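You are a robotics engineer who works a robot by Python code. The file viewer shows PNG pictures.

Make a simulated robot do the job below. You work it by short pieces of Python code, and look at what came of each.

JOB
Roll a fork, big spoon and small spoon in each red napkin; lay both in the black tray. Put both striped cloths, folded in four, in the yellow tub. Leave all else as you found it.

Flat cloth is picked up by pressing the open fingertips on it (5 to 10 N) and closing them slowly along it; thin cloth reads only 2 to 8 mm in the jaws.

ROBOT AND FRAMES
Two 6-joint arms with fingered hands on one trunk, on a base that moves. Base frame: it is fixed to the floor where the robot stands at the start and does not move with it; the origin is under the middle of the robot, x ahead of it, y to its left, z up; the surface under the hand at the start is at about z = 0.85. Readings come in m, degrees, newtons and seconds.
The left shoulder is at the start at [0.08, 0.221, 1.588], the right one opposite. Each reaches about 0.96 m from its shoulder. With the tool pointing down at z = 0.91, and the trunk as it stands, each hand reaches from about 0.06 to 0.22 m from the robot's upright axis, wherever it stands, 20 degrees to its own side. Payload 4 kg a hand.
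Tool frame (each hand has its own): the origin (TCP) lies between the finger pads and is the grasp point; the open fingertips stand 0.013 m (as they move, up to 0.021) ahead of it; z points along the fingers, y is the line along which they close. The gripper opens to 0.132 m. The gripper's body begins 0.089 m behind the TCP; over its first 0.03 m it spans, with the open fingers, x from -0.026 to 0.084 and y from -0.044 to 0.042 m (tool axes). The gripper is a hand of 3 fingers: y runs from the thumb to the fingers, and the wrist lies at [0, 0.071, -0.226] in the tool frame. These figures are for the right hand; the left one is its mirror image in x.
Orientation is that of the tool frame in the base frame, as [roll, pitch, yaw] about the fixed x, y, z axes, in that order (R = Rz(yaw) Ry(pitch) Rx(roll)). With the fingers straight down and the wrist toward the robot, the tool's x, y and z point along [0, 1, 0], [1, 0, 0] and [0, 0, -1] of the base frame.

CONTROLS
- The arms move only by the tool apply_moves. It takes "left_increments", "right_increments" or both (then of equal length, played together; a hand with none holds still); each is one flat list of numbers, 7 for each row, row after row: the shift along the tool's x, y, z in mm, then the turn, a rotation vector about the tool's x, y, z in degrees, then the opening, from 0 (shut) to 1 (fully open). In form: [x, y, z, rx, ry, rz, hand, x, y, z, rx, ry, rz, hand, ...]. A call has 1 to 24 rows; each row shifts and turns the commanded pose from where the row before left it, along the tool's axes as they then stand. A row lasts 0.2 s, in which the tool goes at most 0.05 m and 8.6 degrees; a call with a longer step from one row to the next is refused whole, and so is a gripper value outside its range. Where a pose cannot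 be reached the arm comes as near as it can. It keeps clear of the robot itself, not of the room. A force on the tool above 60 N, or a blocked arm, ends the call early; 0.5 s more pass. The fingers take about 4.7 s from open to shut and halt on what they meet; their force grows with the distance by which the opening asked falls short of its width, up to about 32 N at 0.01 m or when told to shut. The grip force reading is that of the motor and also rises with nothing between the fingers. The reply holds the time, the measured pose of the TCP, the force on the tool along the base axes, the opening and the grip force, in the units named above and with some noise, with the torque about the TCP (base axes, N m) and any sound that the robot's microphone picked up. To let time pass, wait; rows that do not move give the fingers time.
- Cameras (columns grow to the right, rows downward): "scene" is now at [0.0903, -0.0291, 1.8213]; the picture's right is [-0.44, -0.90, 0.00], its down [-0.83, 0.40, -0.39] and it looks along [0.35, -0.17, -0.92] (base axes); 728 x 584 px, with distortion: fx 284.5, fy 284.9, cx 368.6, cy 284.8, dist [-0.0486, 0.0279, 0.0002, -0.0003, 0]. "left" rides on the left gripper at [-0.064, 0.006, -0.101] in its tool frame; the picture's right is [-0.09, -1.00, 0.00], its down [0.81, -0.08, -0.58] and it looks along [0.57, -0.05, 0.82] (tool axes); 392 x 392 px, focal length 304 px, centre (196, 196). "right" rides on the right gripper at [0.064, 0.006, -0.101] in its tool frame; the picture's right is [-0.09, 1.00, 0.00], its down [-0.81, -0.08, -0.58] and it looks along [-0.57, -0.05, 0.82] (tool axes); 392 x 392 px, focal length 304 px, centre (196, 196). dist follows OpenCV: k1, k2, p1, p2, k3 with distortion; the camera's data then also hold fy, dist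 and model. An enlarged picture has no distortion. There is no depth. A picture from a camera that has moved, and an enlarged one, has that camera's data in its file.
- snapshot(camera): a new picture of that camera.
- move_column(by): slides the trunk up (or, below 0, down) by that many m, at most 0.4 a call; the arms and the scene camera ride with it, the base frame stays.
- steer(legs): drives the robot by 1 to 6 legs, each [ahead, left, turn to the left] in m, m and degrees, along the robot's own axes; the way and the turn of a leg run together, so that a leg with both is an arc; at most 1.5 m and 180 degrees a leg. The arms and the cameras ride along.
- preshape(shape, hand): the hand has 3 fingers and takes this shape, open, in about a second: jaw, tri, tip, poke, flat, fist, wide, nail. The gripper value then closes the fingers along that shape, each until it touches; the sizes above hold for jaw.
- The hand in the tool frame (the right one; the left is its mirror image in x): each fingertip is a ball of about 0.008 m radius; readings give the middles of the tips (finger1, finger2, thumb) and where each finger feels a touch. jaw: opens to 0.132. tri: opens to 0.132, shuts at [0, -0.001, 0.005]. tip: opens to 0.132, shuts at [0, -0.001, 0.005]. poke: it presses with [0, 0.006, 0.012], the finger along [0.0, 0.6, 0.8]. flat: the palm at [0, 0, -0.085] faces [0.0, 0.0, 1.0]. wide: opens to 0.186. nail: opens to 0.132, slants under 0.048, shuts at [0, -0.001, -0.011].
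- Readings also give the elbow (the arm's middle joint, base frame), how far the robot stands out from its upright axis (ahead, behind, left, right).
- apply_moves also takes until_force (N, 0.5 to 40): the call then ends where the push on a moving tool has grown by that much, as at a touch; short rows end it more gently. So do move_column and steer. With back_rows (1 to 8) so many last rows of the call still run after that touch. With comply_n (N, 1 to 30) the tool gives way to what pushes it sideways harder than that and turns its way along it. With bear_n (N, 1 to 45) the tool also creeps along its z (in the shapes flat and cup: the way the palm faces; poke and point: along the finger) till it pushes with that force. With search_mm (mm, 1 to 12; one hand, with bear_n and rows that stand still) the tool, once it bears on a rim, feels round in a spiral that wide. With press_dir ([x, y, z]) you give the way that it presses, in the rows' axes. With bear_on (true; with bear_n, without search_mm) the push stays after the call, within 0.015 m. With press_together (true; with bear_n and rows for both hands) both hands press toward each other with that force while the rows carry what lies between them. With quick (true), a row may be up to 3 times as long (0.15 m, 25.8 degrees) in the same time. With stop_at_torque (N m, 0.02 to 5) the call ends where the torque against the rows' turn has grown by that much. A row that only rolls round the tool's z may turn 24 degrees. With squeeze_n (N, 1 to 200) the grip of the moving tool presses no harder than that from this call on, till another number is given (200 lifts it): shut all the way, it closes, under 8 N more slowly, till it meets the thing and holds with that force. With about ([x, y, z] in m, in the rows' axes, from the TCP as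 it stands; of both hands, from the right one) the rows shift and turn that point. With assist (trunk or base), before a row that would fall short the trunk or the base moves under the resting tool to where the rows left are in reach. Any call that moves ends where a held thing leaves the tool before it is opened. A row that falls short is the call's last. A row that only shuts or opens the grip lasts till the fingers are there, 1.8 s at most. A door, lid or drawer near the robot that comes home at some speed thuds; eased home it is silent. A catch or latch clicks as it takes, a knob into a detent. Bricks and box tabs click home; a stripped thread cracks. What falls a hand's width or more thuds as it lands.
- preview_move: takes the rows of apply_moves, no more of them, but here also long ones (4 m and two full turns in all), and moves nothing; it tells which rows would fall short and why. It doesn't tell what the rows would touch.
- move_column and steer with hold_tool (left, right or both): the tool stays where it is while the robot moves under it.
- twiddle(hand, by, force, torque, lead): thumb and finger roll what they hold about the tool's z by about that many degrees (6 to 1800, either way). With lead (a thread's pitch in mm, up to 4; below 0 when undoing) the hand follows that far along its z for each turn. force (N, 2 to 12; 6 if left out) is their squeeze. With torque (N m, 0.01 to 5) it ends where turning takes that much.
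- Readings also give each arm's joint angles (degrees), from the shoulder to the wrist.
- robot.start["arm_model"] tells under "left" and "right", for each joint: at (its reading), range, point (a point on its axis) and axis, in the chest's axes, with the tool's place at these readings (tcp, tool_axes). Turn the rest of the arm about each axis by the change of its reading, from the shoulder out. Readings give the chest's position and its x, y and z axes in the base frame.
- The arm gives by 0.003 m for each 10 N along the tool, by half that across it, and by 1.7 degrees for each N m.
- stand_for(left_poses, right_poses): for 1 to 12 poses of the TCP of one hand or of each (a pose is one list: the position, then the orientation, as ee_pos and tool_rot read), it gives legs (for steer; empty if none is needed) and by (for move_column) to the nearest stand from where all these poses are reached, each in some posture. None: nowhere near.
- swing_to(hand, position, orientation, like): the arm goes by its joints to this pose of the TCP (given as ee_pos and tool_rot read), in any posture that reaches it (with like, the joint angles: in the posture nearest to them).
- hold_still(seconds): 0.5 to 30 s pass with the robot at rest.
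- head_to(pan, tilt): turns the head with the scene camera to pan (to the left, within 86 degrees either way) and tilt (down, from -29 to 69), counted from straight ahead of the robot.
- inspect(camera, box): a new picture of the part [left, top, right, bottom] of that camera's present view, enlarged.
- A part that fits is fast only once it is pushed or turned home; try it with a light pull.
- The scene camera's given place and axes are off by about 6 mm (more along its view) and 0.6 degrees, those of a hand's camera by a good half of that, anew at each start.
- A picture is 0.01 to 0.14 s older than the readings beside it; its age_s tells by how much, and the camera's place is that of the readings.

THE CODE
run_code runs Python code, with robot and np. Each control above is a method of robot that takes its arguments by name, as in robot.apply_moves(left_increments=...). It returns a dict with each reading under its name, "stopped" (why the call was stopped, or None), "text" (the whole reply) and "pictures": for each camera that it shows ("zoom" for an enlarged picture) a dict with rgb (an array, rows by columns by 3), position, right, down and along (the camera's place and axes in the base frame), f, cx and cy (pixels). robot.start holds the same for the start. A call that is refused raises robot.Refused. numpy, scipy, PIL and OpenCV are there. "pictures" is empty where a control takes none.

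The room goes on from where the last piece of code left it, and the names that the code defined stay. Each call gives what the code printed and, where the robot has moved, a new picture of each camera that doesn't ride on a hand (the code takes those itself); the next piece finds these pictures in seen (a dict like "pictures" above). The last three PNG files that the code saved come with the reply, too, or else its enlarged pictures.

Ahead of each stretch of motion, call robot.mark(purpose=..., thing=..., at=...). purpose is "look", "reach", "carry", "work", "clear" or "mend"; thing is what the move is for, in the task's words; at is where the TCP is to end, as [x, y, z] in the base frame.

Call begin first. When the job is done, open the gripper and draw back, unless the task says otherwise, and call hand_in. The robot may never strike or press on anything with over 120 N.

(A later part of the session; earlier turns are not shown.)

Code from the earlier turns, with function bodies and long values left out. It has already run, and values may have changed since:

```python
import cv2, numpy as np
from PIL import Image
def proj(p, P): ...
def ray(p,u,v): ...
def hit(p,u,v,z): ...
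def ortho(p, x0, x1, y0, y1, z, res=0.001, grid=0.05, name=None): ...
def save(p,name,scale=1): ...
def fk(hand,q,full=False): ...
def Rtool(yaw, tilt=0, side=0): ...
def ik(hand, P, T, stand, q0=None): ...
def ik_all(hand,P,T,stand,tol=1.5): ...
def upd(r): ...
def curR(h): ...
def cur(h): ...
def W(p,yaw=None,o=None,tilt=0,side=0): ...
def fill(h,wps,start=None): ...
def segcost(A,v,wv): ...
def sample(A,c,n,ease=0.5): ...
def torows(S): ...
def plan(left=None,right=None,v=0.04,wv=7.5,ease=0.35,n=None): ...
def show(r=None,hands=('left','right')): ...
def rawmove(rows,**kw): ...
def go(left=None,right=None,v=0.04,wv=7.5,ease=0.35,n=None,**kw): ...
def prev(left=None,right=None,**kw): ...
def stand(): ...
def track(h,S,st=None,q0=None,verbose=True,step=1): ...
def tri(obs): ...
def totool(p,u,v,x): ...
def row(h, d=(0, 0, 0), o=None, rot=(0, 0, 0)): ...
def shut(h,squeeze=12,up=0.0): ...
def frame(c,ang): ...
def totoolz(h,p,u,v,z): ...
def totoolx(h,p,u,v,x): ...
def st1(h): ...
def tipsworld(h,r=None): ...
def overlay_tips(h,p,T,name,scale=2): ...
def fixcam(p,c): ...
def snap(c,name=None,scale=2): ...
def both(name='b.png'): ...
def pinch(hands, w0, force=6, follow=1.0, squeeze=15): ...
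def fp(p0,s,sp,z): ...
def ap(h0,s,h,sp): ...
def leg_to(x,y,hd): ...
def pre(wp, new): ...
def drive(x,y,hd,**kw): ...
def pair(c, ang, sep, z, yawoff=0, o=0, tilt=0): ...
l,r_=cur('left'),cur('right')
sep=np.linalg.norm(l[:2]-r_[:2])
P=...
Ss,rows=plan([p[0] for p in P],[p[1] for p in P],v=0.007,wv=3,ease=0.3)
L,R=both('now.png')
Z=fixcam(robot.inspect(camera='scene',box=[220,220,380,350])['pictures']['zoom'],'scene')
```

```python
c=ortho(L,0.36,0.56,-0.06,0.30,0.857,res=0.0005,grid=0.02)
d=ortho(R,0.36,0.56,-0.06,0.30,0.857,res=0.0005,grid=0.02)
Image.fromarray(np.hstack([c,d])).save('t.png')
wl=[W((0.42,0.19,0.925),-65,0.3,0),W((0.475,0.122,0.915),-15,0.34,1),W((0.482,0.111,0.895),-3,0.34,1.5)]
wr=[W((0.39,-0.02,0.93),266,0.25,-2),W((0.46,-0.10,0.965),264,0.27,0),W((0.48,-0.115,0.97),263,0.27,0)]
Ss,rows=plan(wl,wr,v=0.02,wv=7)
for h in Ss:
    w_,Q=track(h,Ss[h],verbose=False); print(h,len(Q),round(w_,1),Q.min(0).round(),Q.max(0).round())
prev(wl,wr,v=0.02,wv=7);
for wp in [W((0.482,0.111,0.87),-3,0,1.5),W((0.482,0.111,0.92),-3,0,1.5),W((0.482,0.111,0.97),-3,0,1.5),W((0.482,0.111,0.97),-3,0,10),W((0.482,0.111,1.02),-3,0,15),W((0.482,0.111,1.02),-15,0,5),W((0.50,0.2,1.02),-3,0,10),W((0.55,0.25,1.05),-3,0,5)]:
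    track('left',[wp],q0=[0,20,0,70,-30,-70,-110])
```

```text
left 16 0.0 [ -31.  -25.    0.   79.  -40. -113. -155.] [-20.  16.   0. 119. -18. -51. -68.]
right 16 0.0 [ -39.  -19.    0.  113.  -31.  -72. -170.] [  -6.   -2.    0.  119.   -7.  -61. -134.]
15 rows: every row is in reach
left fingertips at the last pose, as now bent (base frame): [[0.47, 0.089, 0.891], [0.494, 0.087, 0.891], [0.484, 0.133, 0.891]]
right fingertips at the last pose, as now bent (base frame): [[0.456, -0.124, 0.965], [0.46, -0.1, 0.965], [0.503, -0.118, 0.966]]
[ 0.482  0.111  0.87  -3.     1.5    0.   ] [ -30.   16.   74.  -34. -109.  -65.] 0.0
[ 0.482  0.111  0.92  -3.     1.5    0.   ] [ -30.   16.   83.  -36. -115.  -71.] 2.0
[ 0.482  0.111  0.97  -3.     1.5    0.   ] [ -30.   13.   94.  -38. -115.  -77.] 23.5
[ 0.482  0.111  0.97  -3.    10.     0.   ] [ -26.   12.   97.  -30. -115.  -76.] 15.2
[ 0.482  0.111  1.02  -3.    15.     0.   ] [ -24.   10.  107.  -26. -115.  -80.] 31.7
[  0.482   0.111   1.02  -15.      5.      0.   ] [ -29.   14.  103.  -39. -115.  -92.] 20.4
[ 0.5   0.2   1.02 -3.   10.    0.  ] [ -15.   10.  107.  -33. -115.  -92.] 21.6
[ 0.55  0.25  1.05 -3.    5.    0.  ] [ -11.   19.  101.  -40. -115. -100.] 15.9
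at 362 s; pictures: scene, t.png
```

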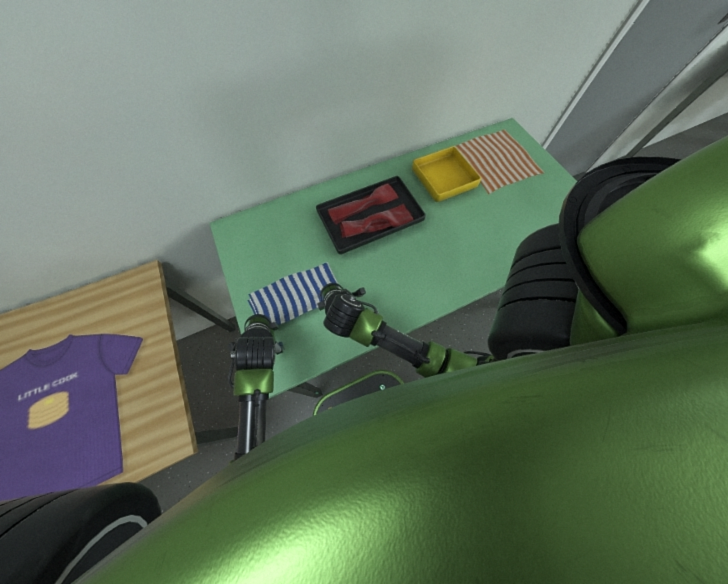

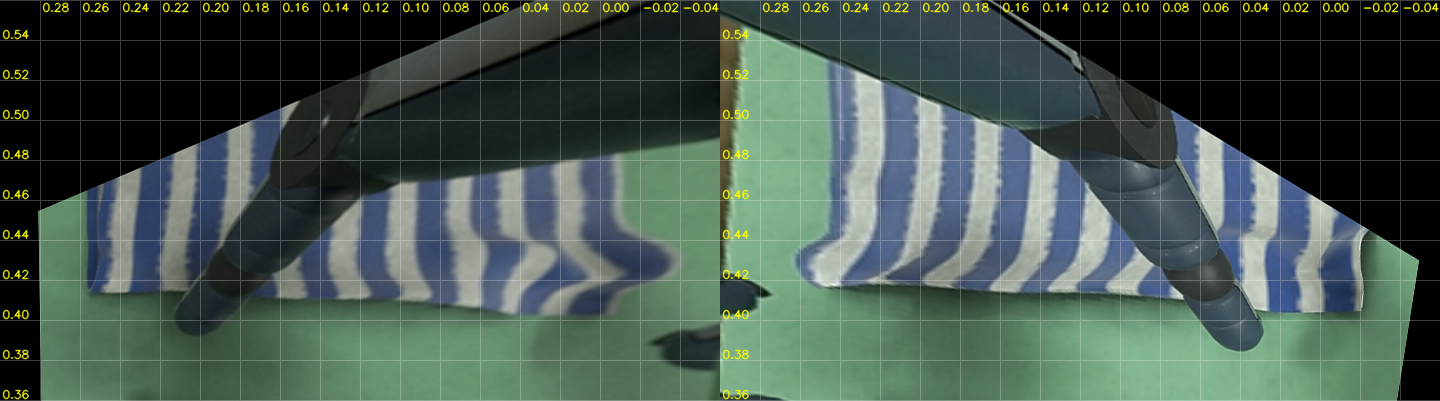

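```python
wl=[W((0.42,0.195,0.92),-65,0.3,0),W((0.475,0.127,0.908),-15,0.34,1),W((0.482,0.116,0.888),-3,0.34,1.5),W((0.482,0.116,0.874),-3,0.34,1.5)]
wr=[W((0.39,-0.02,0.93),266,0.25,-2),W((0.46,-0.085,0.965),264,0.27,0),W((0.485,-0.10,0.97),263,0.27,0),W((0.49,-0.102,0.97),263,0.27,0)]
Ss,rows=plan(wl,wr,v=0.016,wv=7,ease=0.5)
for h in Ss:
    w_,Q=track(h,Ss[h],verbose=False); print(h,len(Q),round(w_,1),Q.min(0).round(),Q.max(0).round())
robot.mark(purpose='reach',thing='blue striped cloth',at=[0.482,0.116,0.874])
r=rawmove(rows); show(); st1('left')
L,R=both('now.png')
```

```text
left 19 0.0 [ -30.  -25.    0.   76.  -40. -112. -155.] [-20.  16.   0. 119. -18. -51. -66.]
right 19 0.0 [ -39.  -19.    0.  111.  -31.  -72. -168.] [  -8.    0.    0.  119.   -8.  -61. -134.]
t 366.3 stopped: None | base [-0.0181, 0.1018, -3.4] chest z 1.48
  left [0.4831 0.1158 0.8742] [-3.1  1.2 -0.1] w 0.0422 g 0.1 F [0.3, -0.3, 0.7] q [-30.2, 16.0, 0.0, 75.8, -35.0, -110.1, -66.2]
  right [ 0.4909 -0.1021  0.9696] [263.2  -0.1   0.1] w 0.0347 g 0.1 F [-1.2, -0.7, 0.5] q [-8.1, 0.0, 0.0, 111.6, -7.7, -72.2, -169.0]
[0.4831, 0.1158, 0.8742] w 0.0422 g 0.1 F [0.3, -0.3, 0.7] touch None tips [[-0.0114, 0.0303, 0.0052], [0.0124, 0.0292, 0.0059], [-0.0002, -0.0312, 0.0044]]
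at 366 s; pictures: scene, now.png
```

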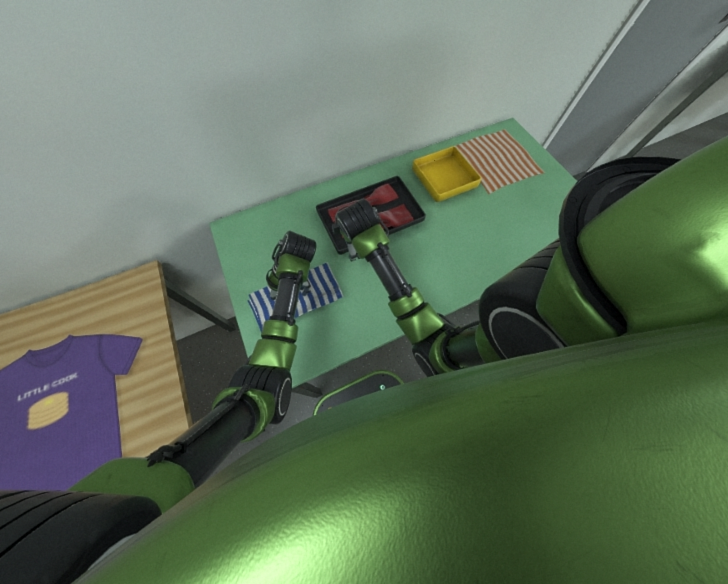

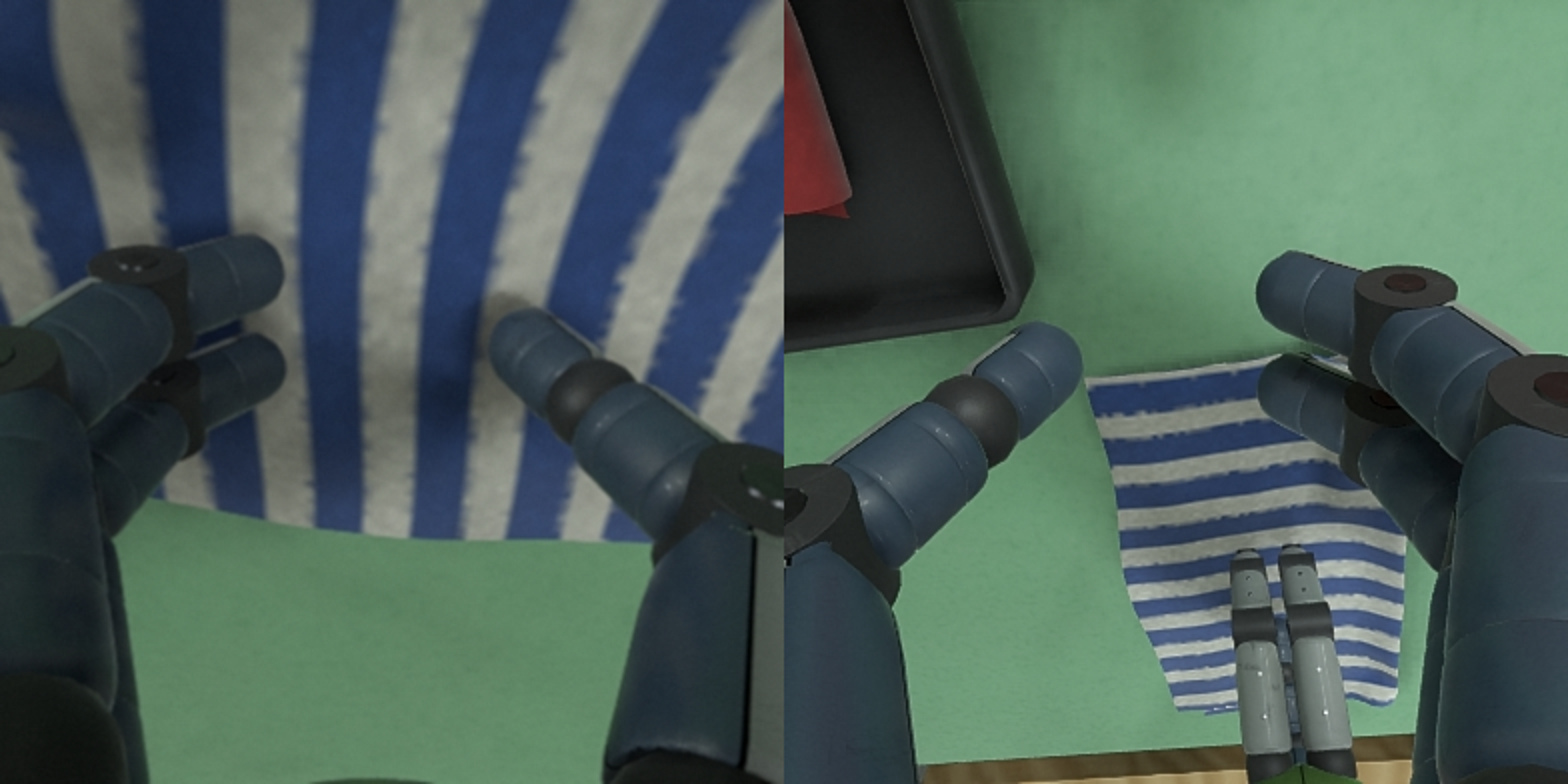

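```python
robot.mark(purpose='work',thing='blue striped cloth',at=[0.482,0.113,0.866])
r=go(left=[W((0.482,0.113,0.8695),-3,0.335,1.5)],v=0.003,ease=0); st1('left')
r=pinch(['left'],0.044,force=8,follow=0.0)
L,R=both('now.png')
Z=fixcam(robot.inspect(camera='scene',box=[220,220,380,350])['pictures']['zoom'],'scene'); save(Z,'z.png',1)
```

```text
[0.4819, 0.1134, 0.8694] w 0.0422 g 0.0 F [-0.1, -0.1, 0.9] touch None tips [[-0.0114, 0.0303, 0.0052], [0.0124, 0.0292, 0.0059], [-0.0002, -0.0312, 0.0044]]
[0.4821, 0.1124, 0.8633] w 0.0102 g 14.4 F [0.4, -0.5, 7.3] touch None tips [[-0.0126, 0.0087, 0.0027], [0.0124, 0.0089, 0.0024], [0.0002, -0.0051, 0.0015]]
at 373 s; pictures: scene, now.png, z.png
```

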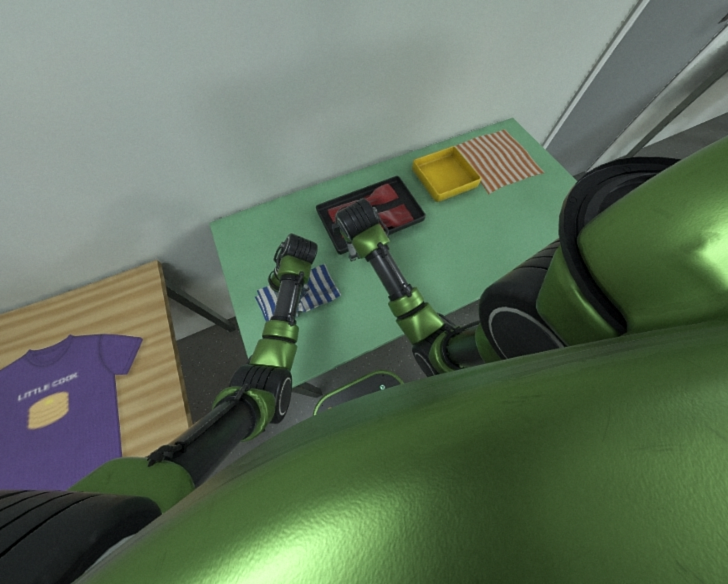

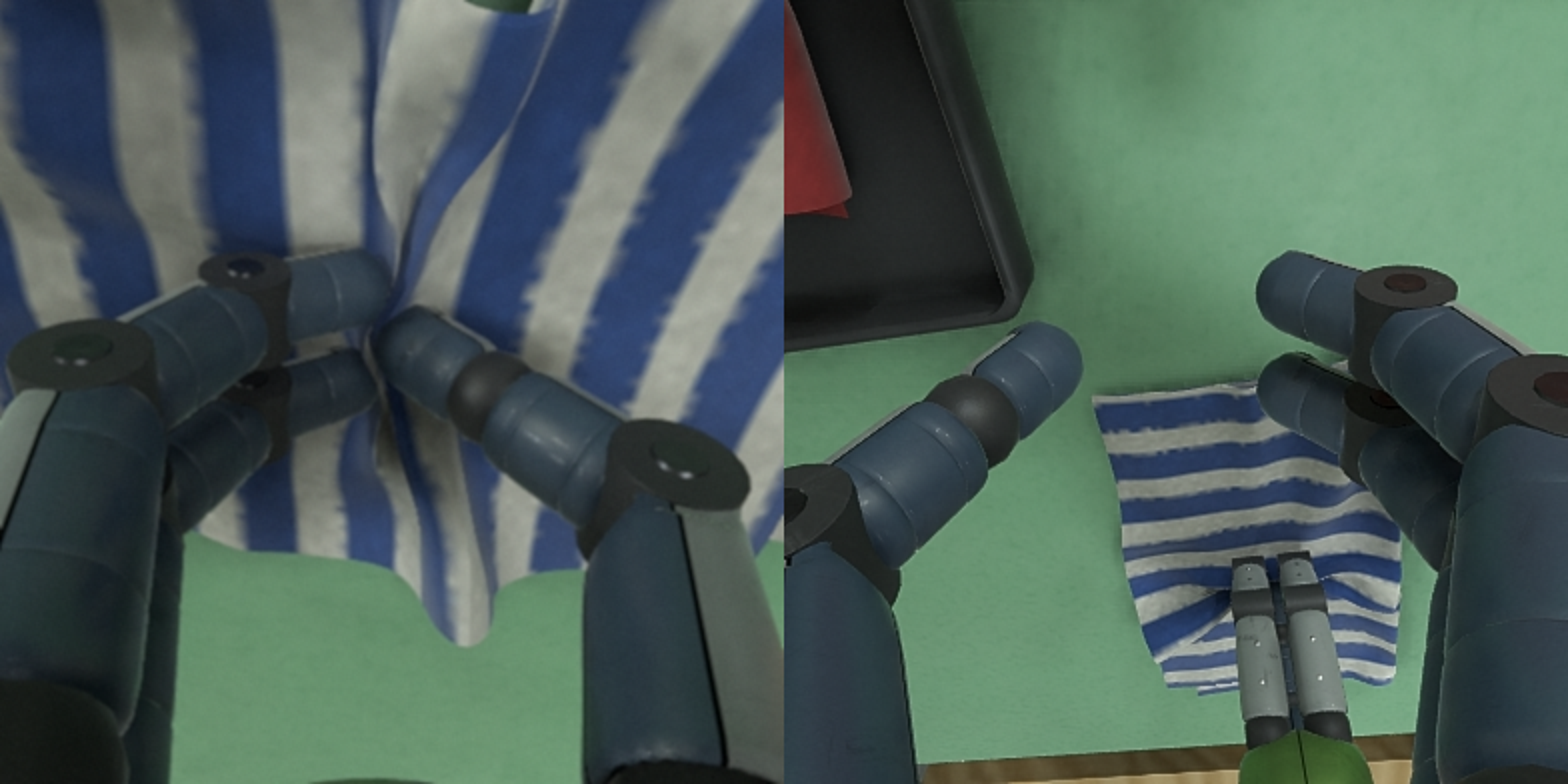

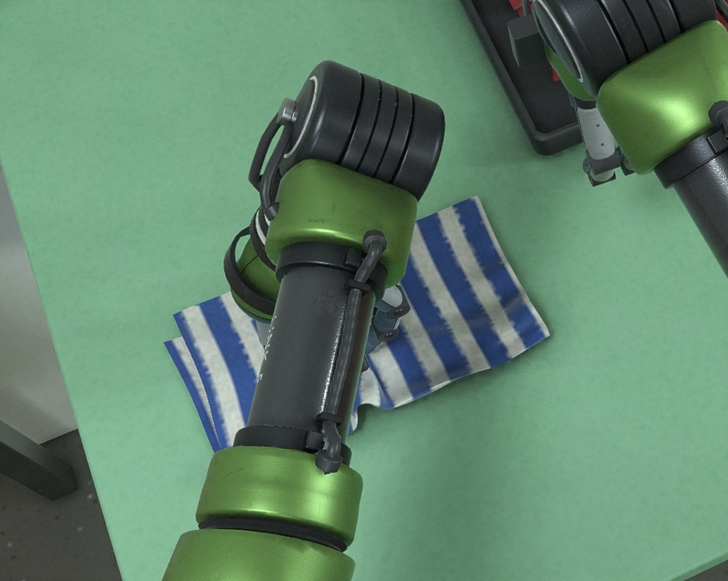

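```python
robot.mark(purpose='work',thing='blue striped cloth',at=[0.482,0.113,1.01])
r=go(left=[W((0.482,0.113,0.905),-3,0,1.5)],v=0.008); st1('left')
L,R=both('now.png')
Z=fixcam(robot.inspect(camera='scene',box=[220,220,380,350])['pictures']['zoom'],'scene'); save(Z,'z.png',1)
```

```text
[0.4818, 0.1129, 0.9024] w 0.005 g 15.1 F [0.2, -0.4, -0.6] touch None tips [[-0.0119, 0.0064, 0.0032], [0.012, 0.0078, 0.0031], [0.0002, -0.0051, 0.0015]]
at 375 s; pictures: scene, now.png, z.png
```

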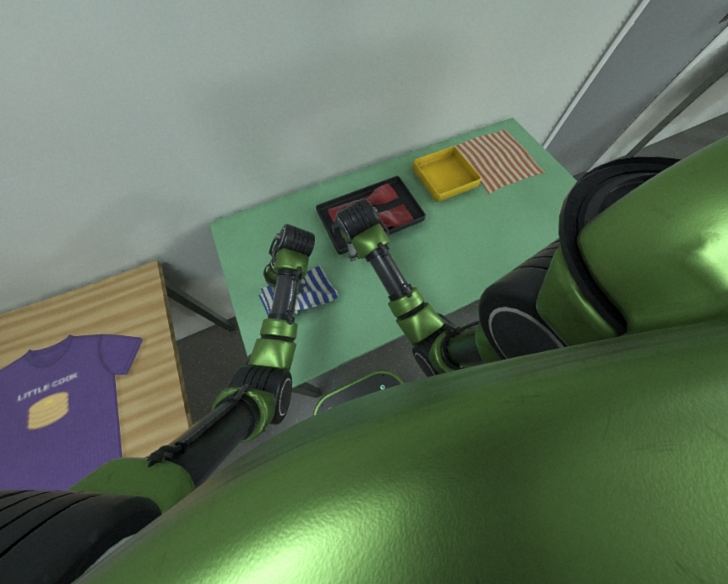

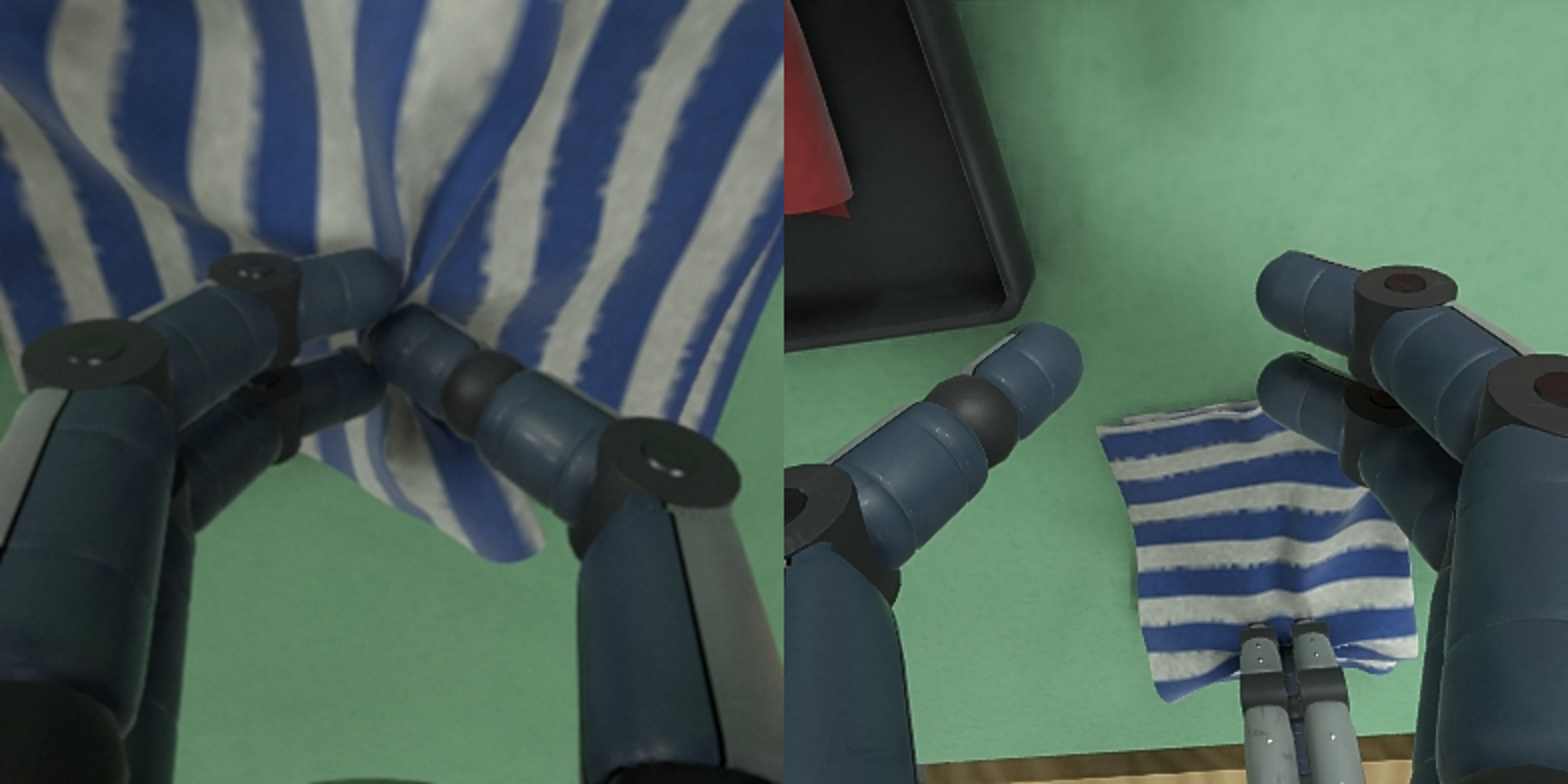

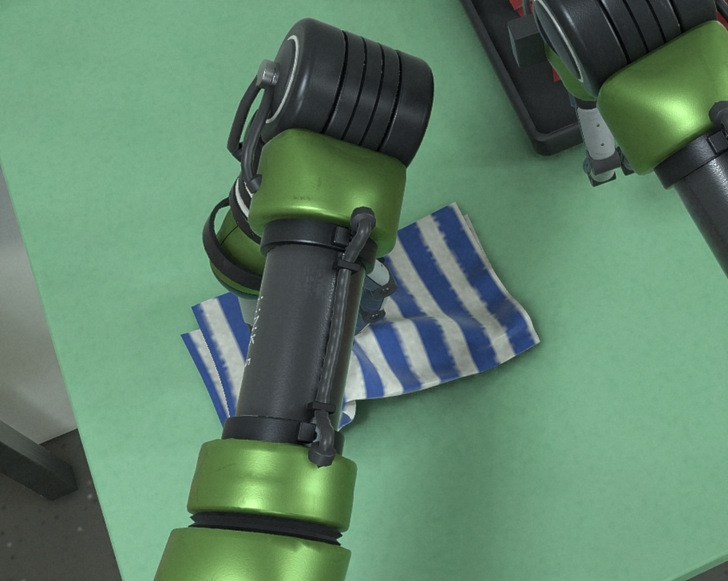

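```python
r=upd(robot.move_column(by=0.05)); st1('left')
L,R=both('now.png')
Z=fixcam(robot.inspect(camera='scene',box=[230,235,370,345])['pictures']['zoom'],'scene'); save(Z,'z.png',1)
```

```text
[0.4822, 0.1128, 0.9516] w 0.0037 g 14.5 F [0.4, -0.3, -0.5] touch None tips [[-0.0114, 0.0061, 0.0039], [0.012, 0.0078, 0.0031], [0.0005, -0.0061, 0.0018]]
at 376 s; pictures: scene, now.png, z.png
```

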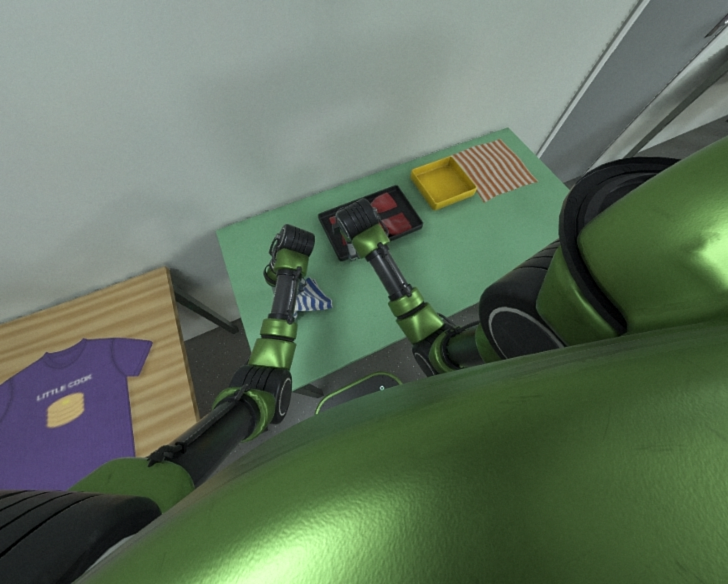

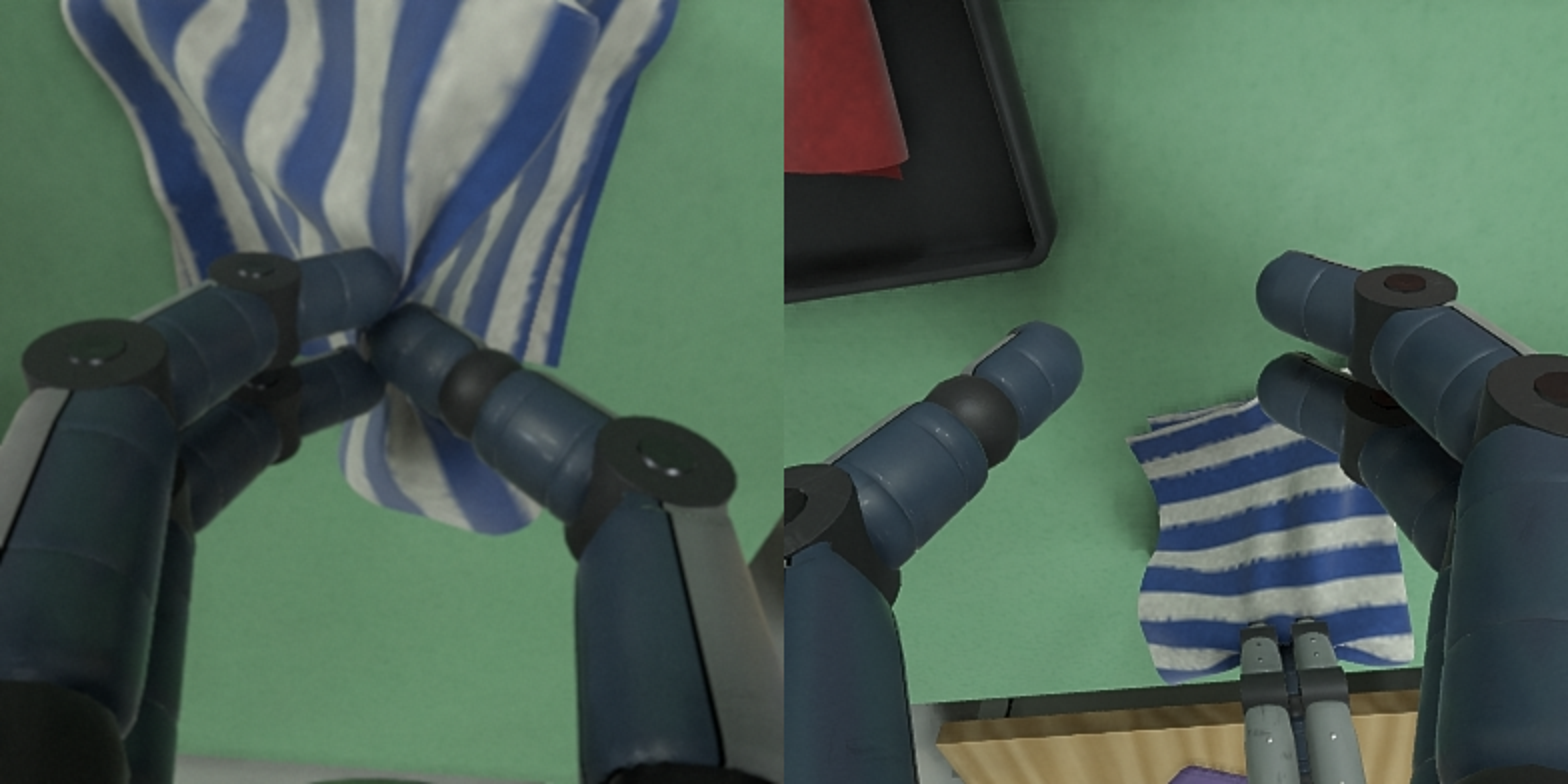

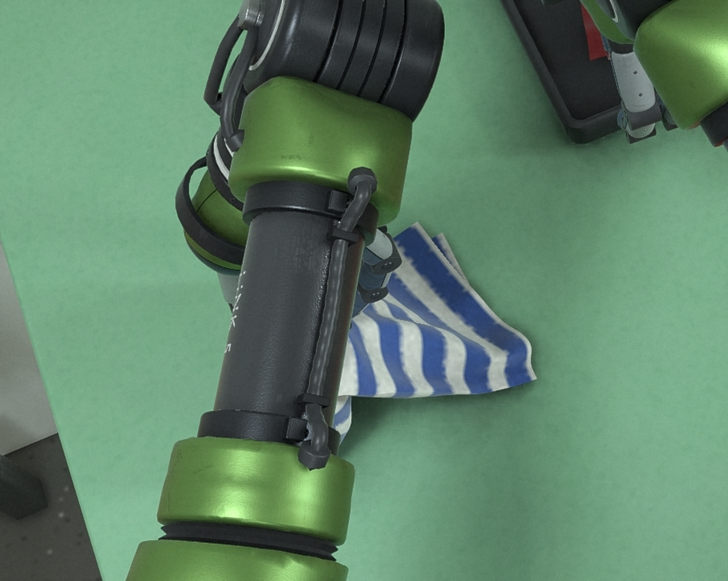

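```python
r=upd(robot.move_column(by=0.055)); st1('left')
L,R=both('now.png')
Z=fixcam(robot.inspect(camera='scene',box=[230,235,370,345])['pictures']['zoom'],'scene'); save(Z,'z.png',1)
show()
```

```text
[0.4818, 0.113, 1.0066] w 0.0037 g 15.1 F [0.5, 0.1, -0.3] touch None tips [[-0.0114, 0.0061, 0.0039], [0.012, 0.0078, 0.0031], [0.0005, -0.0061, 0.0018]]
t 377.2 stopped: None | base [-0.0181, 0.1018, -3.4] chest z 1.5851
  left [0.4818 0.113  1.0066] [-2.8  1.5 -0.3] w 0.0037 g 15.1 F [0.5, 0.1, -0.3] q [-30.4, 15.9, 0.0, 80.4, -35.6, -114.1, -68.7]
  right [ 0.4912 -0.102   1.0745] [263.2  -0.1   0.1] w 0.0347 g 0.0 F [-0.7, -0.4, -0.4] q [-8.1, 0.1, 0.0, 111.5, -7.7, -72.1, -169.0]
at 378 s; pictures: scene, now.png, z.png
```

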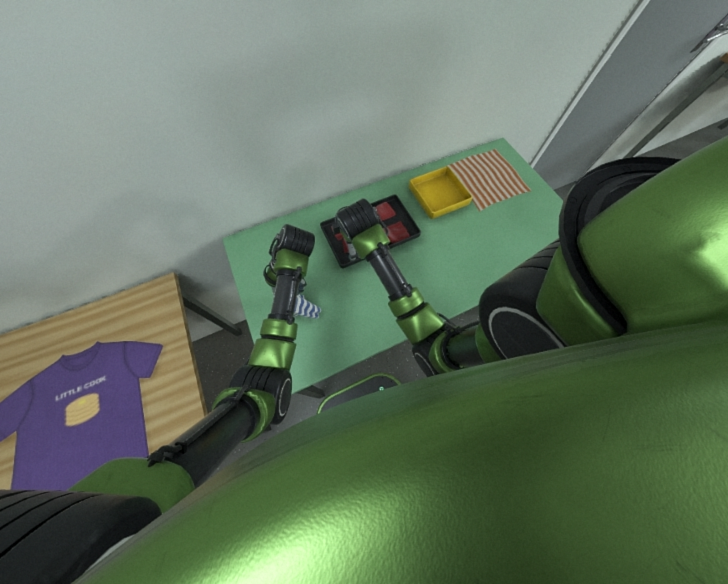

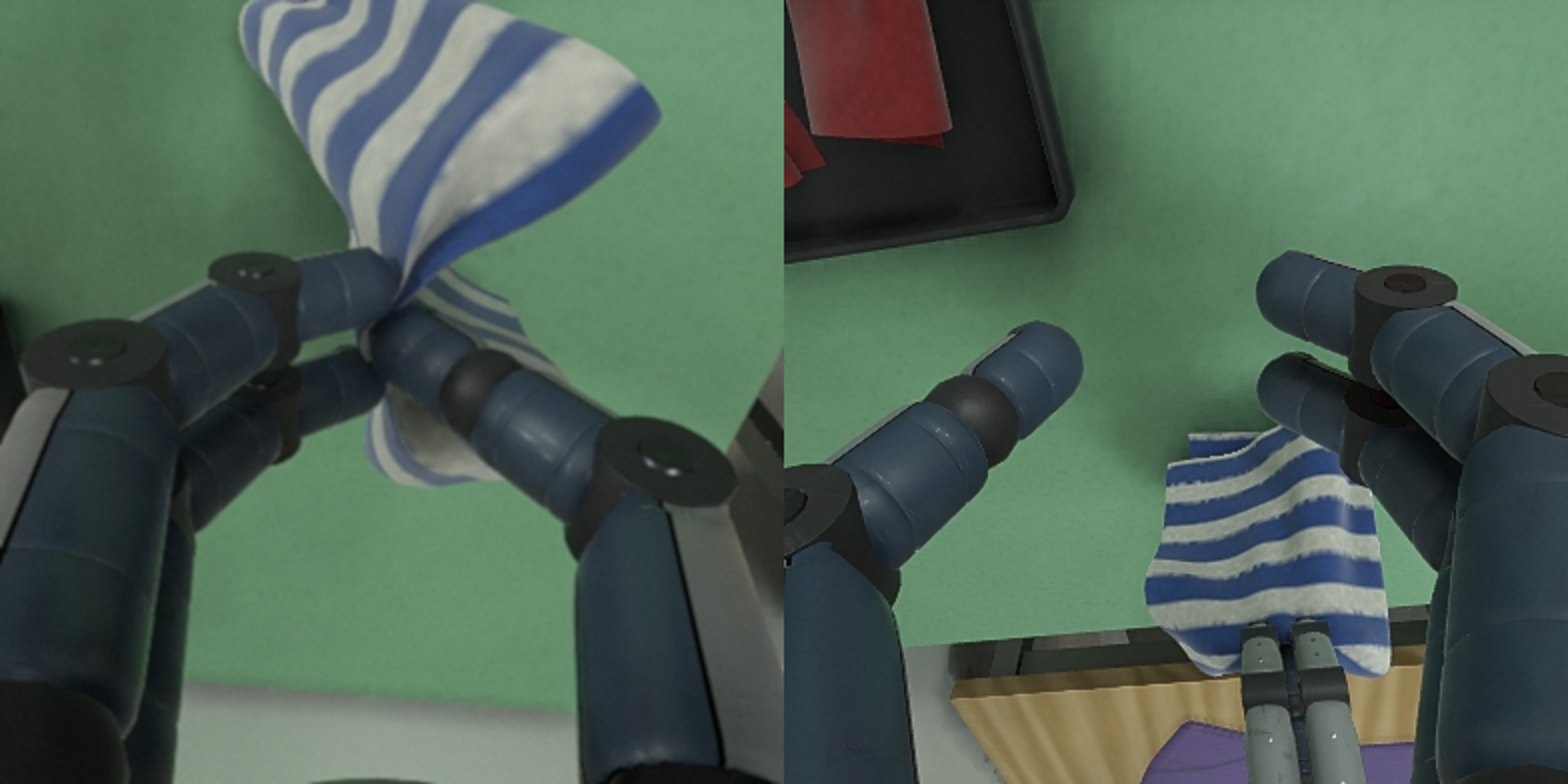

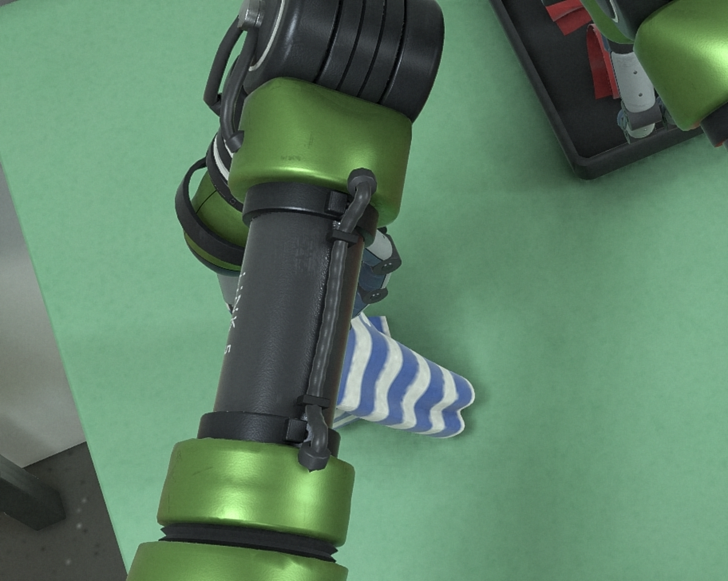

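```python
wl=[W((0.478,0.125,1.02),-22,0,1),W((0.455,0.155,1.04),-60,0,0),W((0.44,0.165,1.045),-93,0,0)]
Ss,rows=plan(wl,None,v=0.012,wv=6.5)
w_,Q=track('left',Ss['left'],verbose=False); print(len(Q),round(w_,1),Q.min(0).round(),Q.max(0).round())
robot.mark(purpose='carry',thing='blue striped cloth',at=[0.44,0.165,1.045])
r=rawmove(rows); st1('left')
L,R=both('now.png')
Z=fixcam(robot.inspect(camera='scene',box=[230,250,350,345])['pictures']['zoom'],'scene'); save(Z,'z.png',1)
```

```text
16 0.0 [ -31.   -7.    0.   80.  -40. -114. -156.] [-23.  16.   0. 114. -16. -70. -69.]
[0.4407, 0.1657, 1.0459] w 0.0037 g 15.2 F [-0.1, -0.6, 0.2] touch None tips [[-0.0114, 0.0061, 0.0039], [0.012, 0.0078, 0.0031], [0.0005, -0.0061, 0.0018]]
at 383 s; pictures: scene, now.png, z.png
```

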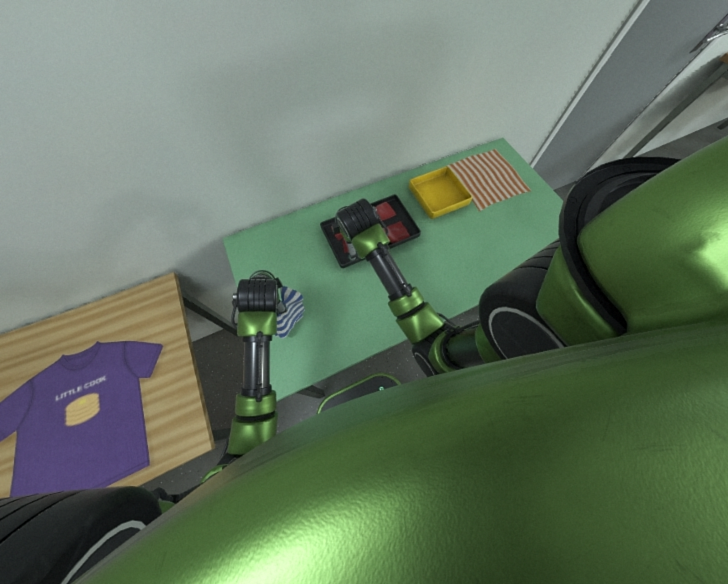

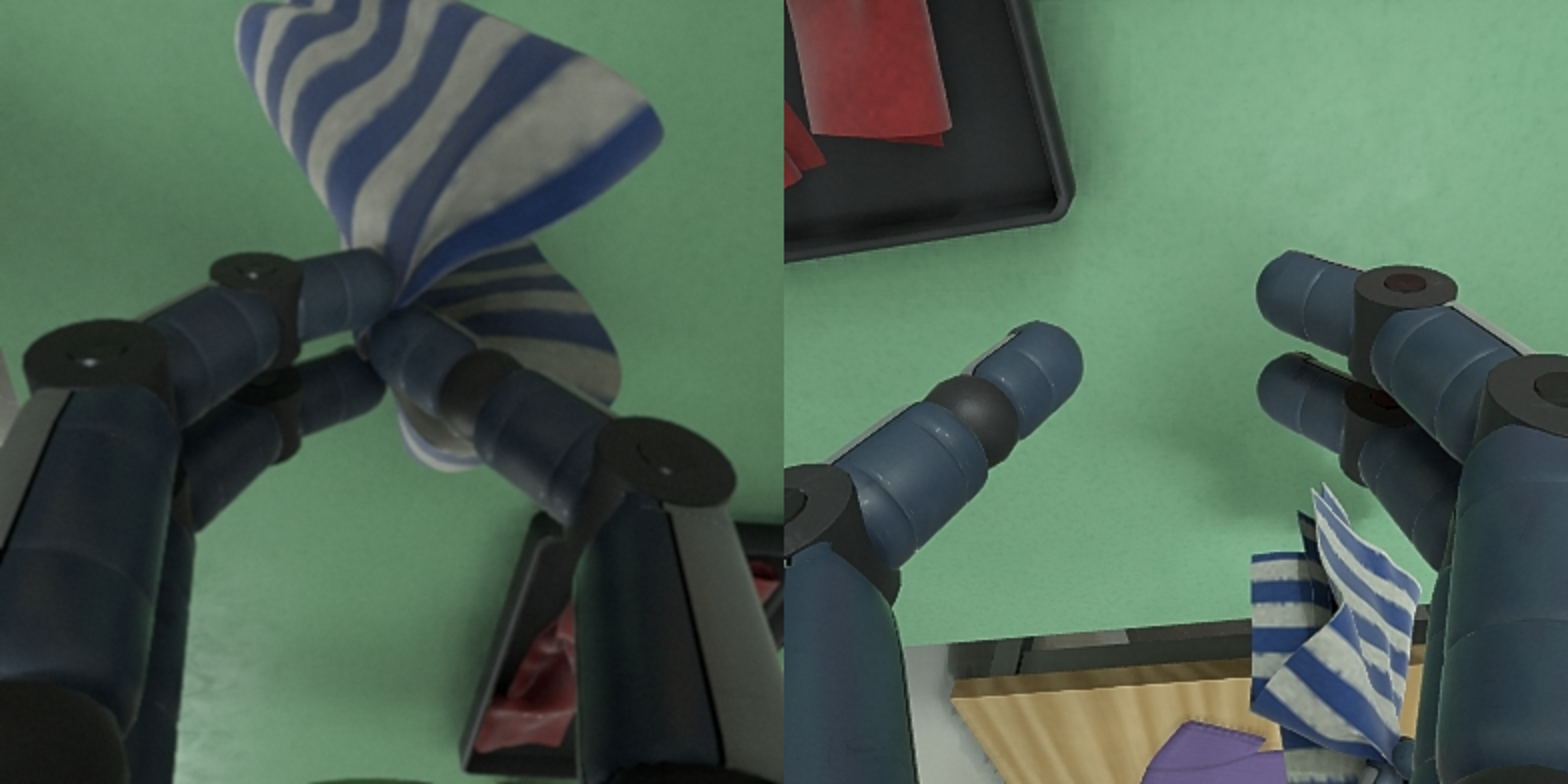

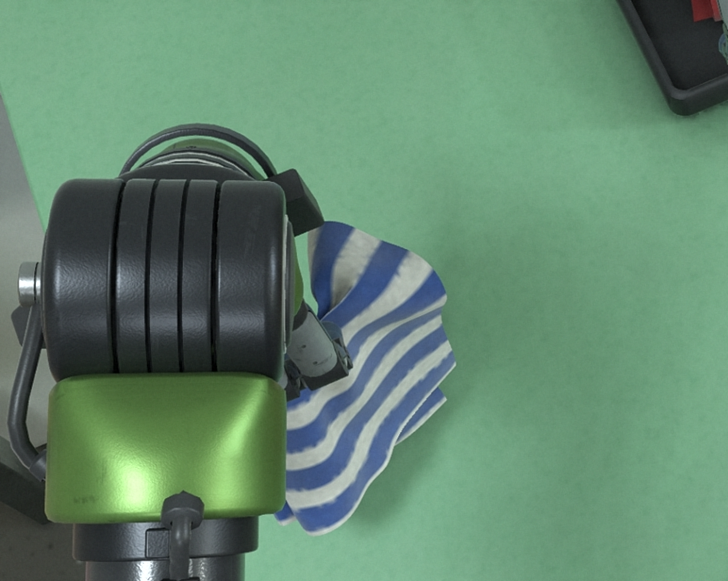

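```python
ZR=fixcam(robot.inspect(camera='right',box=[200,230,362,392])['pictures']['zoom'],'right')
im=Image.fromarray(ZR['rgb']).rotate(180).resize((900,900),Image.BICUBIC); im.save('z.png'); print(ZR['rgb'].shape)
```

```text
(392, 392, 3)
at 383 s; pictures: z.png
```

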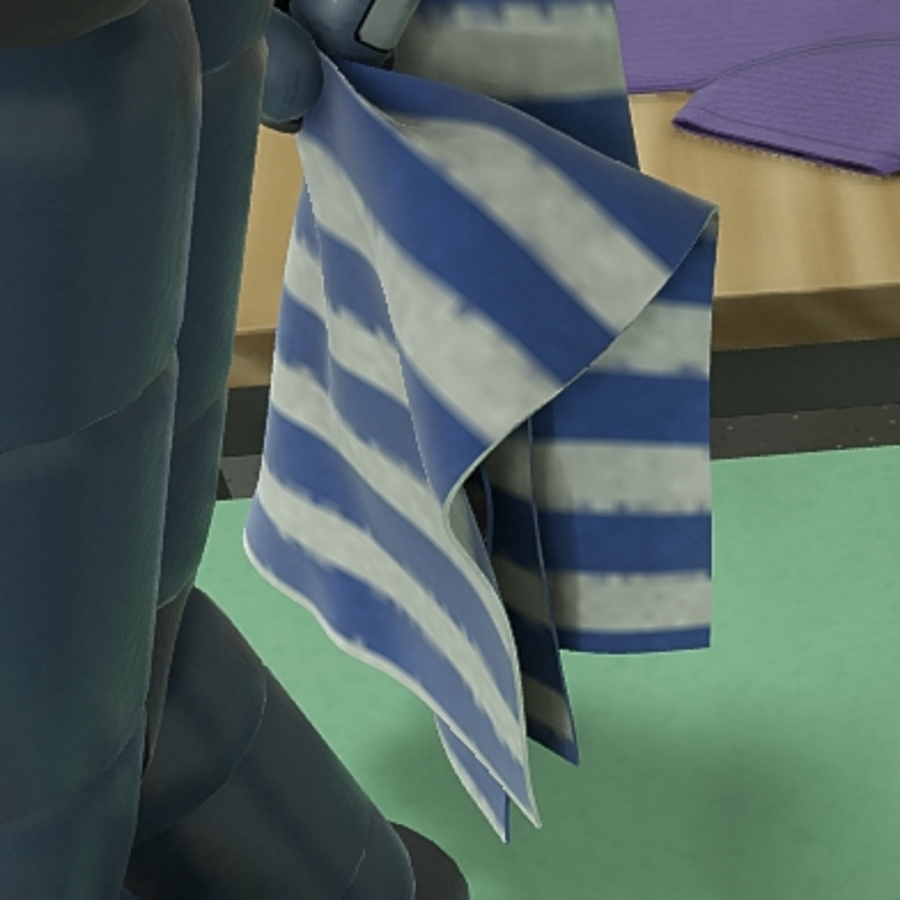

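```python
for cz in (1.585,1.50,1.46):
    new=(-0.02,-0.63,-5,cz); print('chest',cz)
    track('left',[W((0.30,-0.58,1.045),-95,0,0),W((0.33,-0.582,1.02),-95,0,0),W((0.42,-0.59,0.93),-95,0,10),W((0.48,-0.595,0.885),-95,0,20),W((0.56,-0.60,0.93),-95,0,20),W((0.70,-0.612,0.905),-95,0,20),W((0.735,-0.615,0.905),-95,0,10),W((0.735,-0.615,0.905),-95,0,0)],st=new,q0=[0,20,0,70,-30,-70,-110])
```

```text
chest 1.585
[  0.3    -0.58    1.045 -95.      0.      0.   ] [ -41.  -25.  128.  -26.  -73. -138.] 0.0
[  0.33   -0.582   1.02  -95.      0.      0.   ] [ -36.  -22.  122.  -24.  -68. -141.] 0.0
[  0.42  -0.59   0.93 -95.    10.     0.  ] [ -24.   -4.   93.  -13.  -62. -153.] 0.0
[  0.48   -0.595   0.885 -95.     20.      0.   ] [ -18.   13.   65.   -7.  -59. -159.] 0.0
[  0.56  -0.6    0.93 -95.    20.     0.  ] [ -15.   25.   55.   -6.  -61. -163.] 0.0
[  0.7    -0.612   0.905 -95.     20.      0.   ] [ -12.   48.   12.   -9.  -29. -161.] 50.7
[  0.735  -0.615   0.905 -95.     10.      0.   ] [ -12.   47.   12.  -17.  -20. -154.] 52.1
[  0.735  -0.615   0.905 -95.      0.      0.   ] [ -13.   46.   12.  -31.  -15. -140.] 35.0
chest 1.5
[  0.3    -0.58    1.045 -95.      0.      0.   ] [ -41.  -22.  141.  -25.  -87. -145.] 0.0
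[  0.33   -0.582   1.02  -95.      0.      0.   ] [ -36.  -19.  134.  -23.  -82. -147.] 0.0
[  0.42  -0.59   0.93 -95.    10.     0.  ] [ -24.   -4.  107.  -12.  -76. -156.] 0.0
[  0.48   -0.595   0.885 -95.     20.      0.   ] [ -18.   10.   83.   -6.  -75. -161.] 0.0
[  0.56  -0.6    0.93 -95.    20.     0.  ] [ -15.   22.   73.   -5.  -77. -164.] 0.0
[  0.7    -0.612   0.905 -95.     20.      0.   ] [ -12.   55.   12.   -6.  -43. -164.] 19.3
[  0.735  -0.615   0.905 -95.     10.      0.   ] [ -12.   54.   12.  -11.  -33. -160.] 17.7
[  0.735  -0.615   0.905 -95.      0.      0.   ] [ -13.   47.   24.  -15.  -33. -157.] 0.0
chest 1.46
[  0.3    -0.58    1.045 -95.      0.      0.   ] [ -41.  -18.  145.  -25.  -95. -148.] 0.0
[  0.33   -0.582   1.02  -95.      0.      0.   ] [ -36.  -16.  139.  -22.  -89. -150.] 0.0
[  0.42  -0.59   0.93 -95.    10.     0.  ] [ -24.   -3.  113.  -12.  -82. -158.] 0.0
[  0.48   -0.595   0.885 -95.     20.      0.   ] [ -18.   10.   90.   -6.  -81. -162.] 0.0
[  0.56  -0.6    0.93 -95.    20.     0.  ] [ -15.   23.   79.   -5.  -83. -165.] 0.0
[  0.7    -0.612   0.905 -95.     20.      0.   ] [ -12.   58.   12.   -6.  -49. -165.] 7.5
[  0.735  -0.615   0.905 -95.     10.      0.   ] [ -12.   58.   12.  -10.  -40. -162.] 4.9
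[  0.735  -0.615   0.905 -95.      0.      0.   ] [ -13.   42.   41.  -12.  -45. -161.] 0.0
at 383 s; pictures: none, as the robot has not moved
```

```python
new=(-0.005,-0.63,-5,1.585)
wp=pre(W((0.335,-0.582,1.045),-95,0,0),new); print(wp)
robot.mark(purpose='carry',thing='blue striped cloth',at=[0.335,-0.582,1.045])
r=go(left=[wp],v=0.014)
r=drive(*new[:3])
L,R=both('now.png')
S=snap('scene')
Zt=fixcam(robot.inspect(camera='scene',box=[215,165,375,295])['pictures']['zoom'],'scene'); save(Zt,'z.png',1)
```

```text
[  0.3204   0.1593   1.045  -93.4      0.       0.       0.    ]
t 389.4 stopped: None | base [-0.0076, -0.6233, -5.4] chest z 1.5851
  left [ 0.3309 -0.5809  1.0448] [-95.1   0.2  -0.3] w 0.0037 g 15.3 F [0.0, -0.2, 0.0] q [-38.7, -22.5, 0.0, 126.6, -25.2, -73.0, -140.3]
  right [ 0.4931 -0.8473  1.0749] [261.3  -0.1  -0. ] w 0.0347 g 0.1 F [-0.5, -0.9, -0.3] q [-8.1, 0.2, 0.0, 111.5, -7.7, -72.2, -169.0]
at 391 s; pictures: scene, now.png, z.png
```

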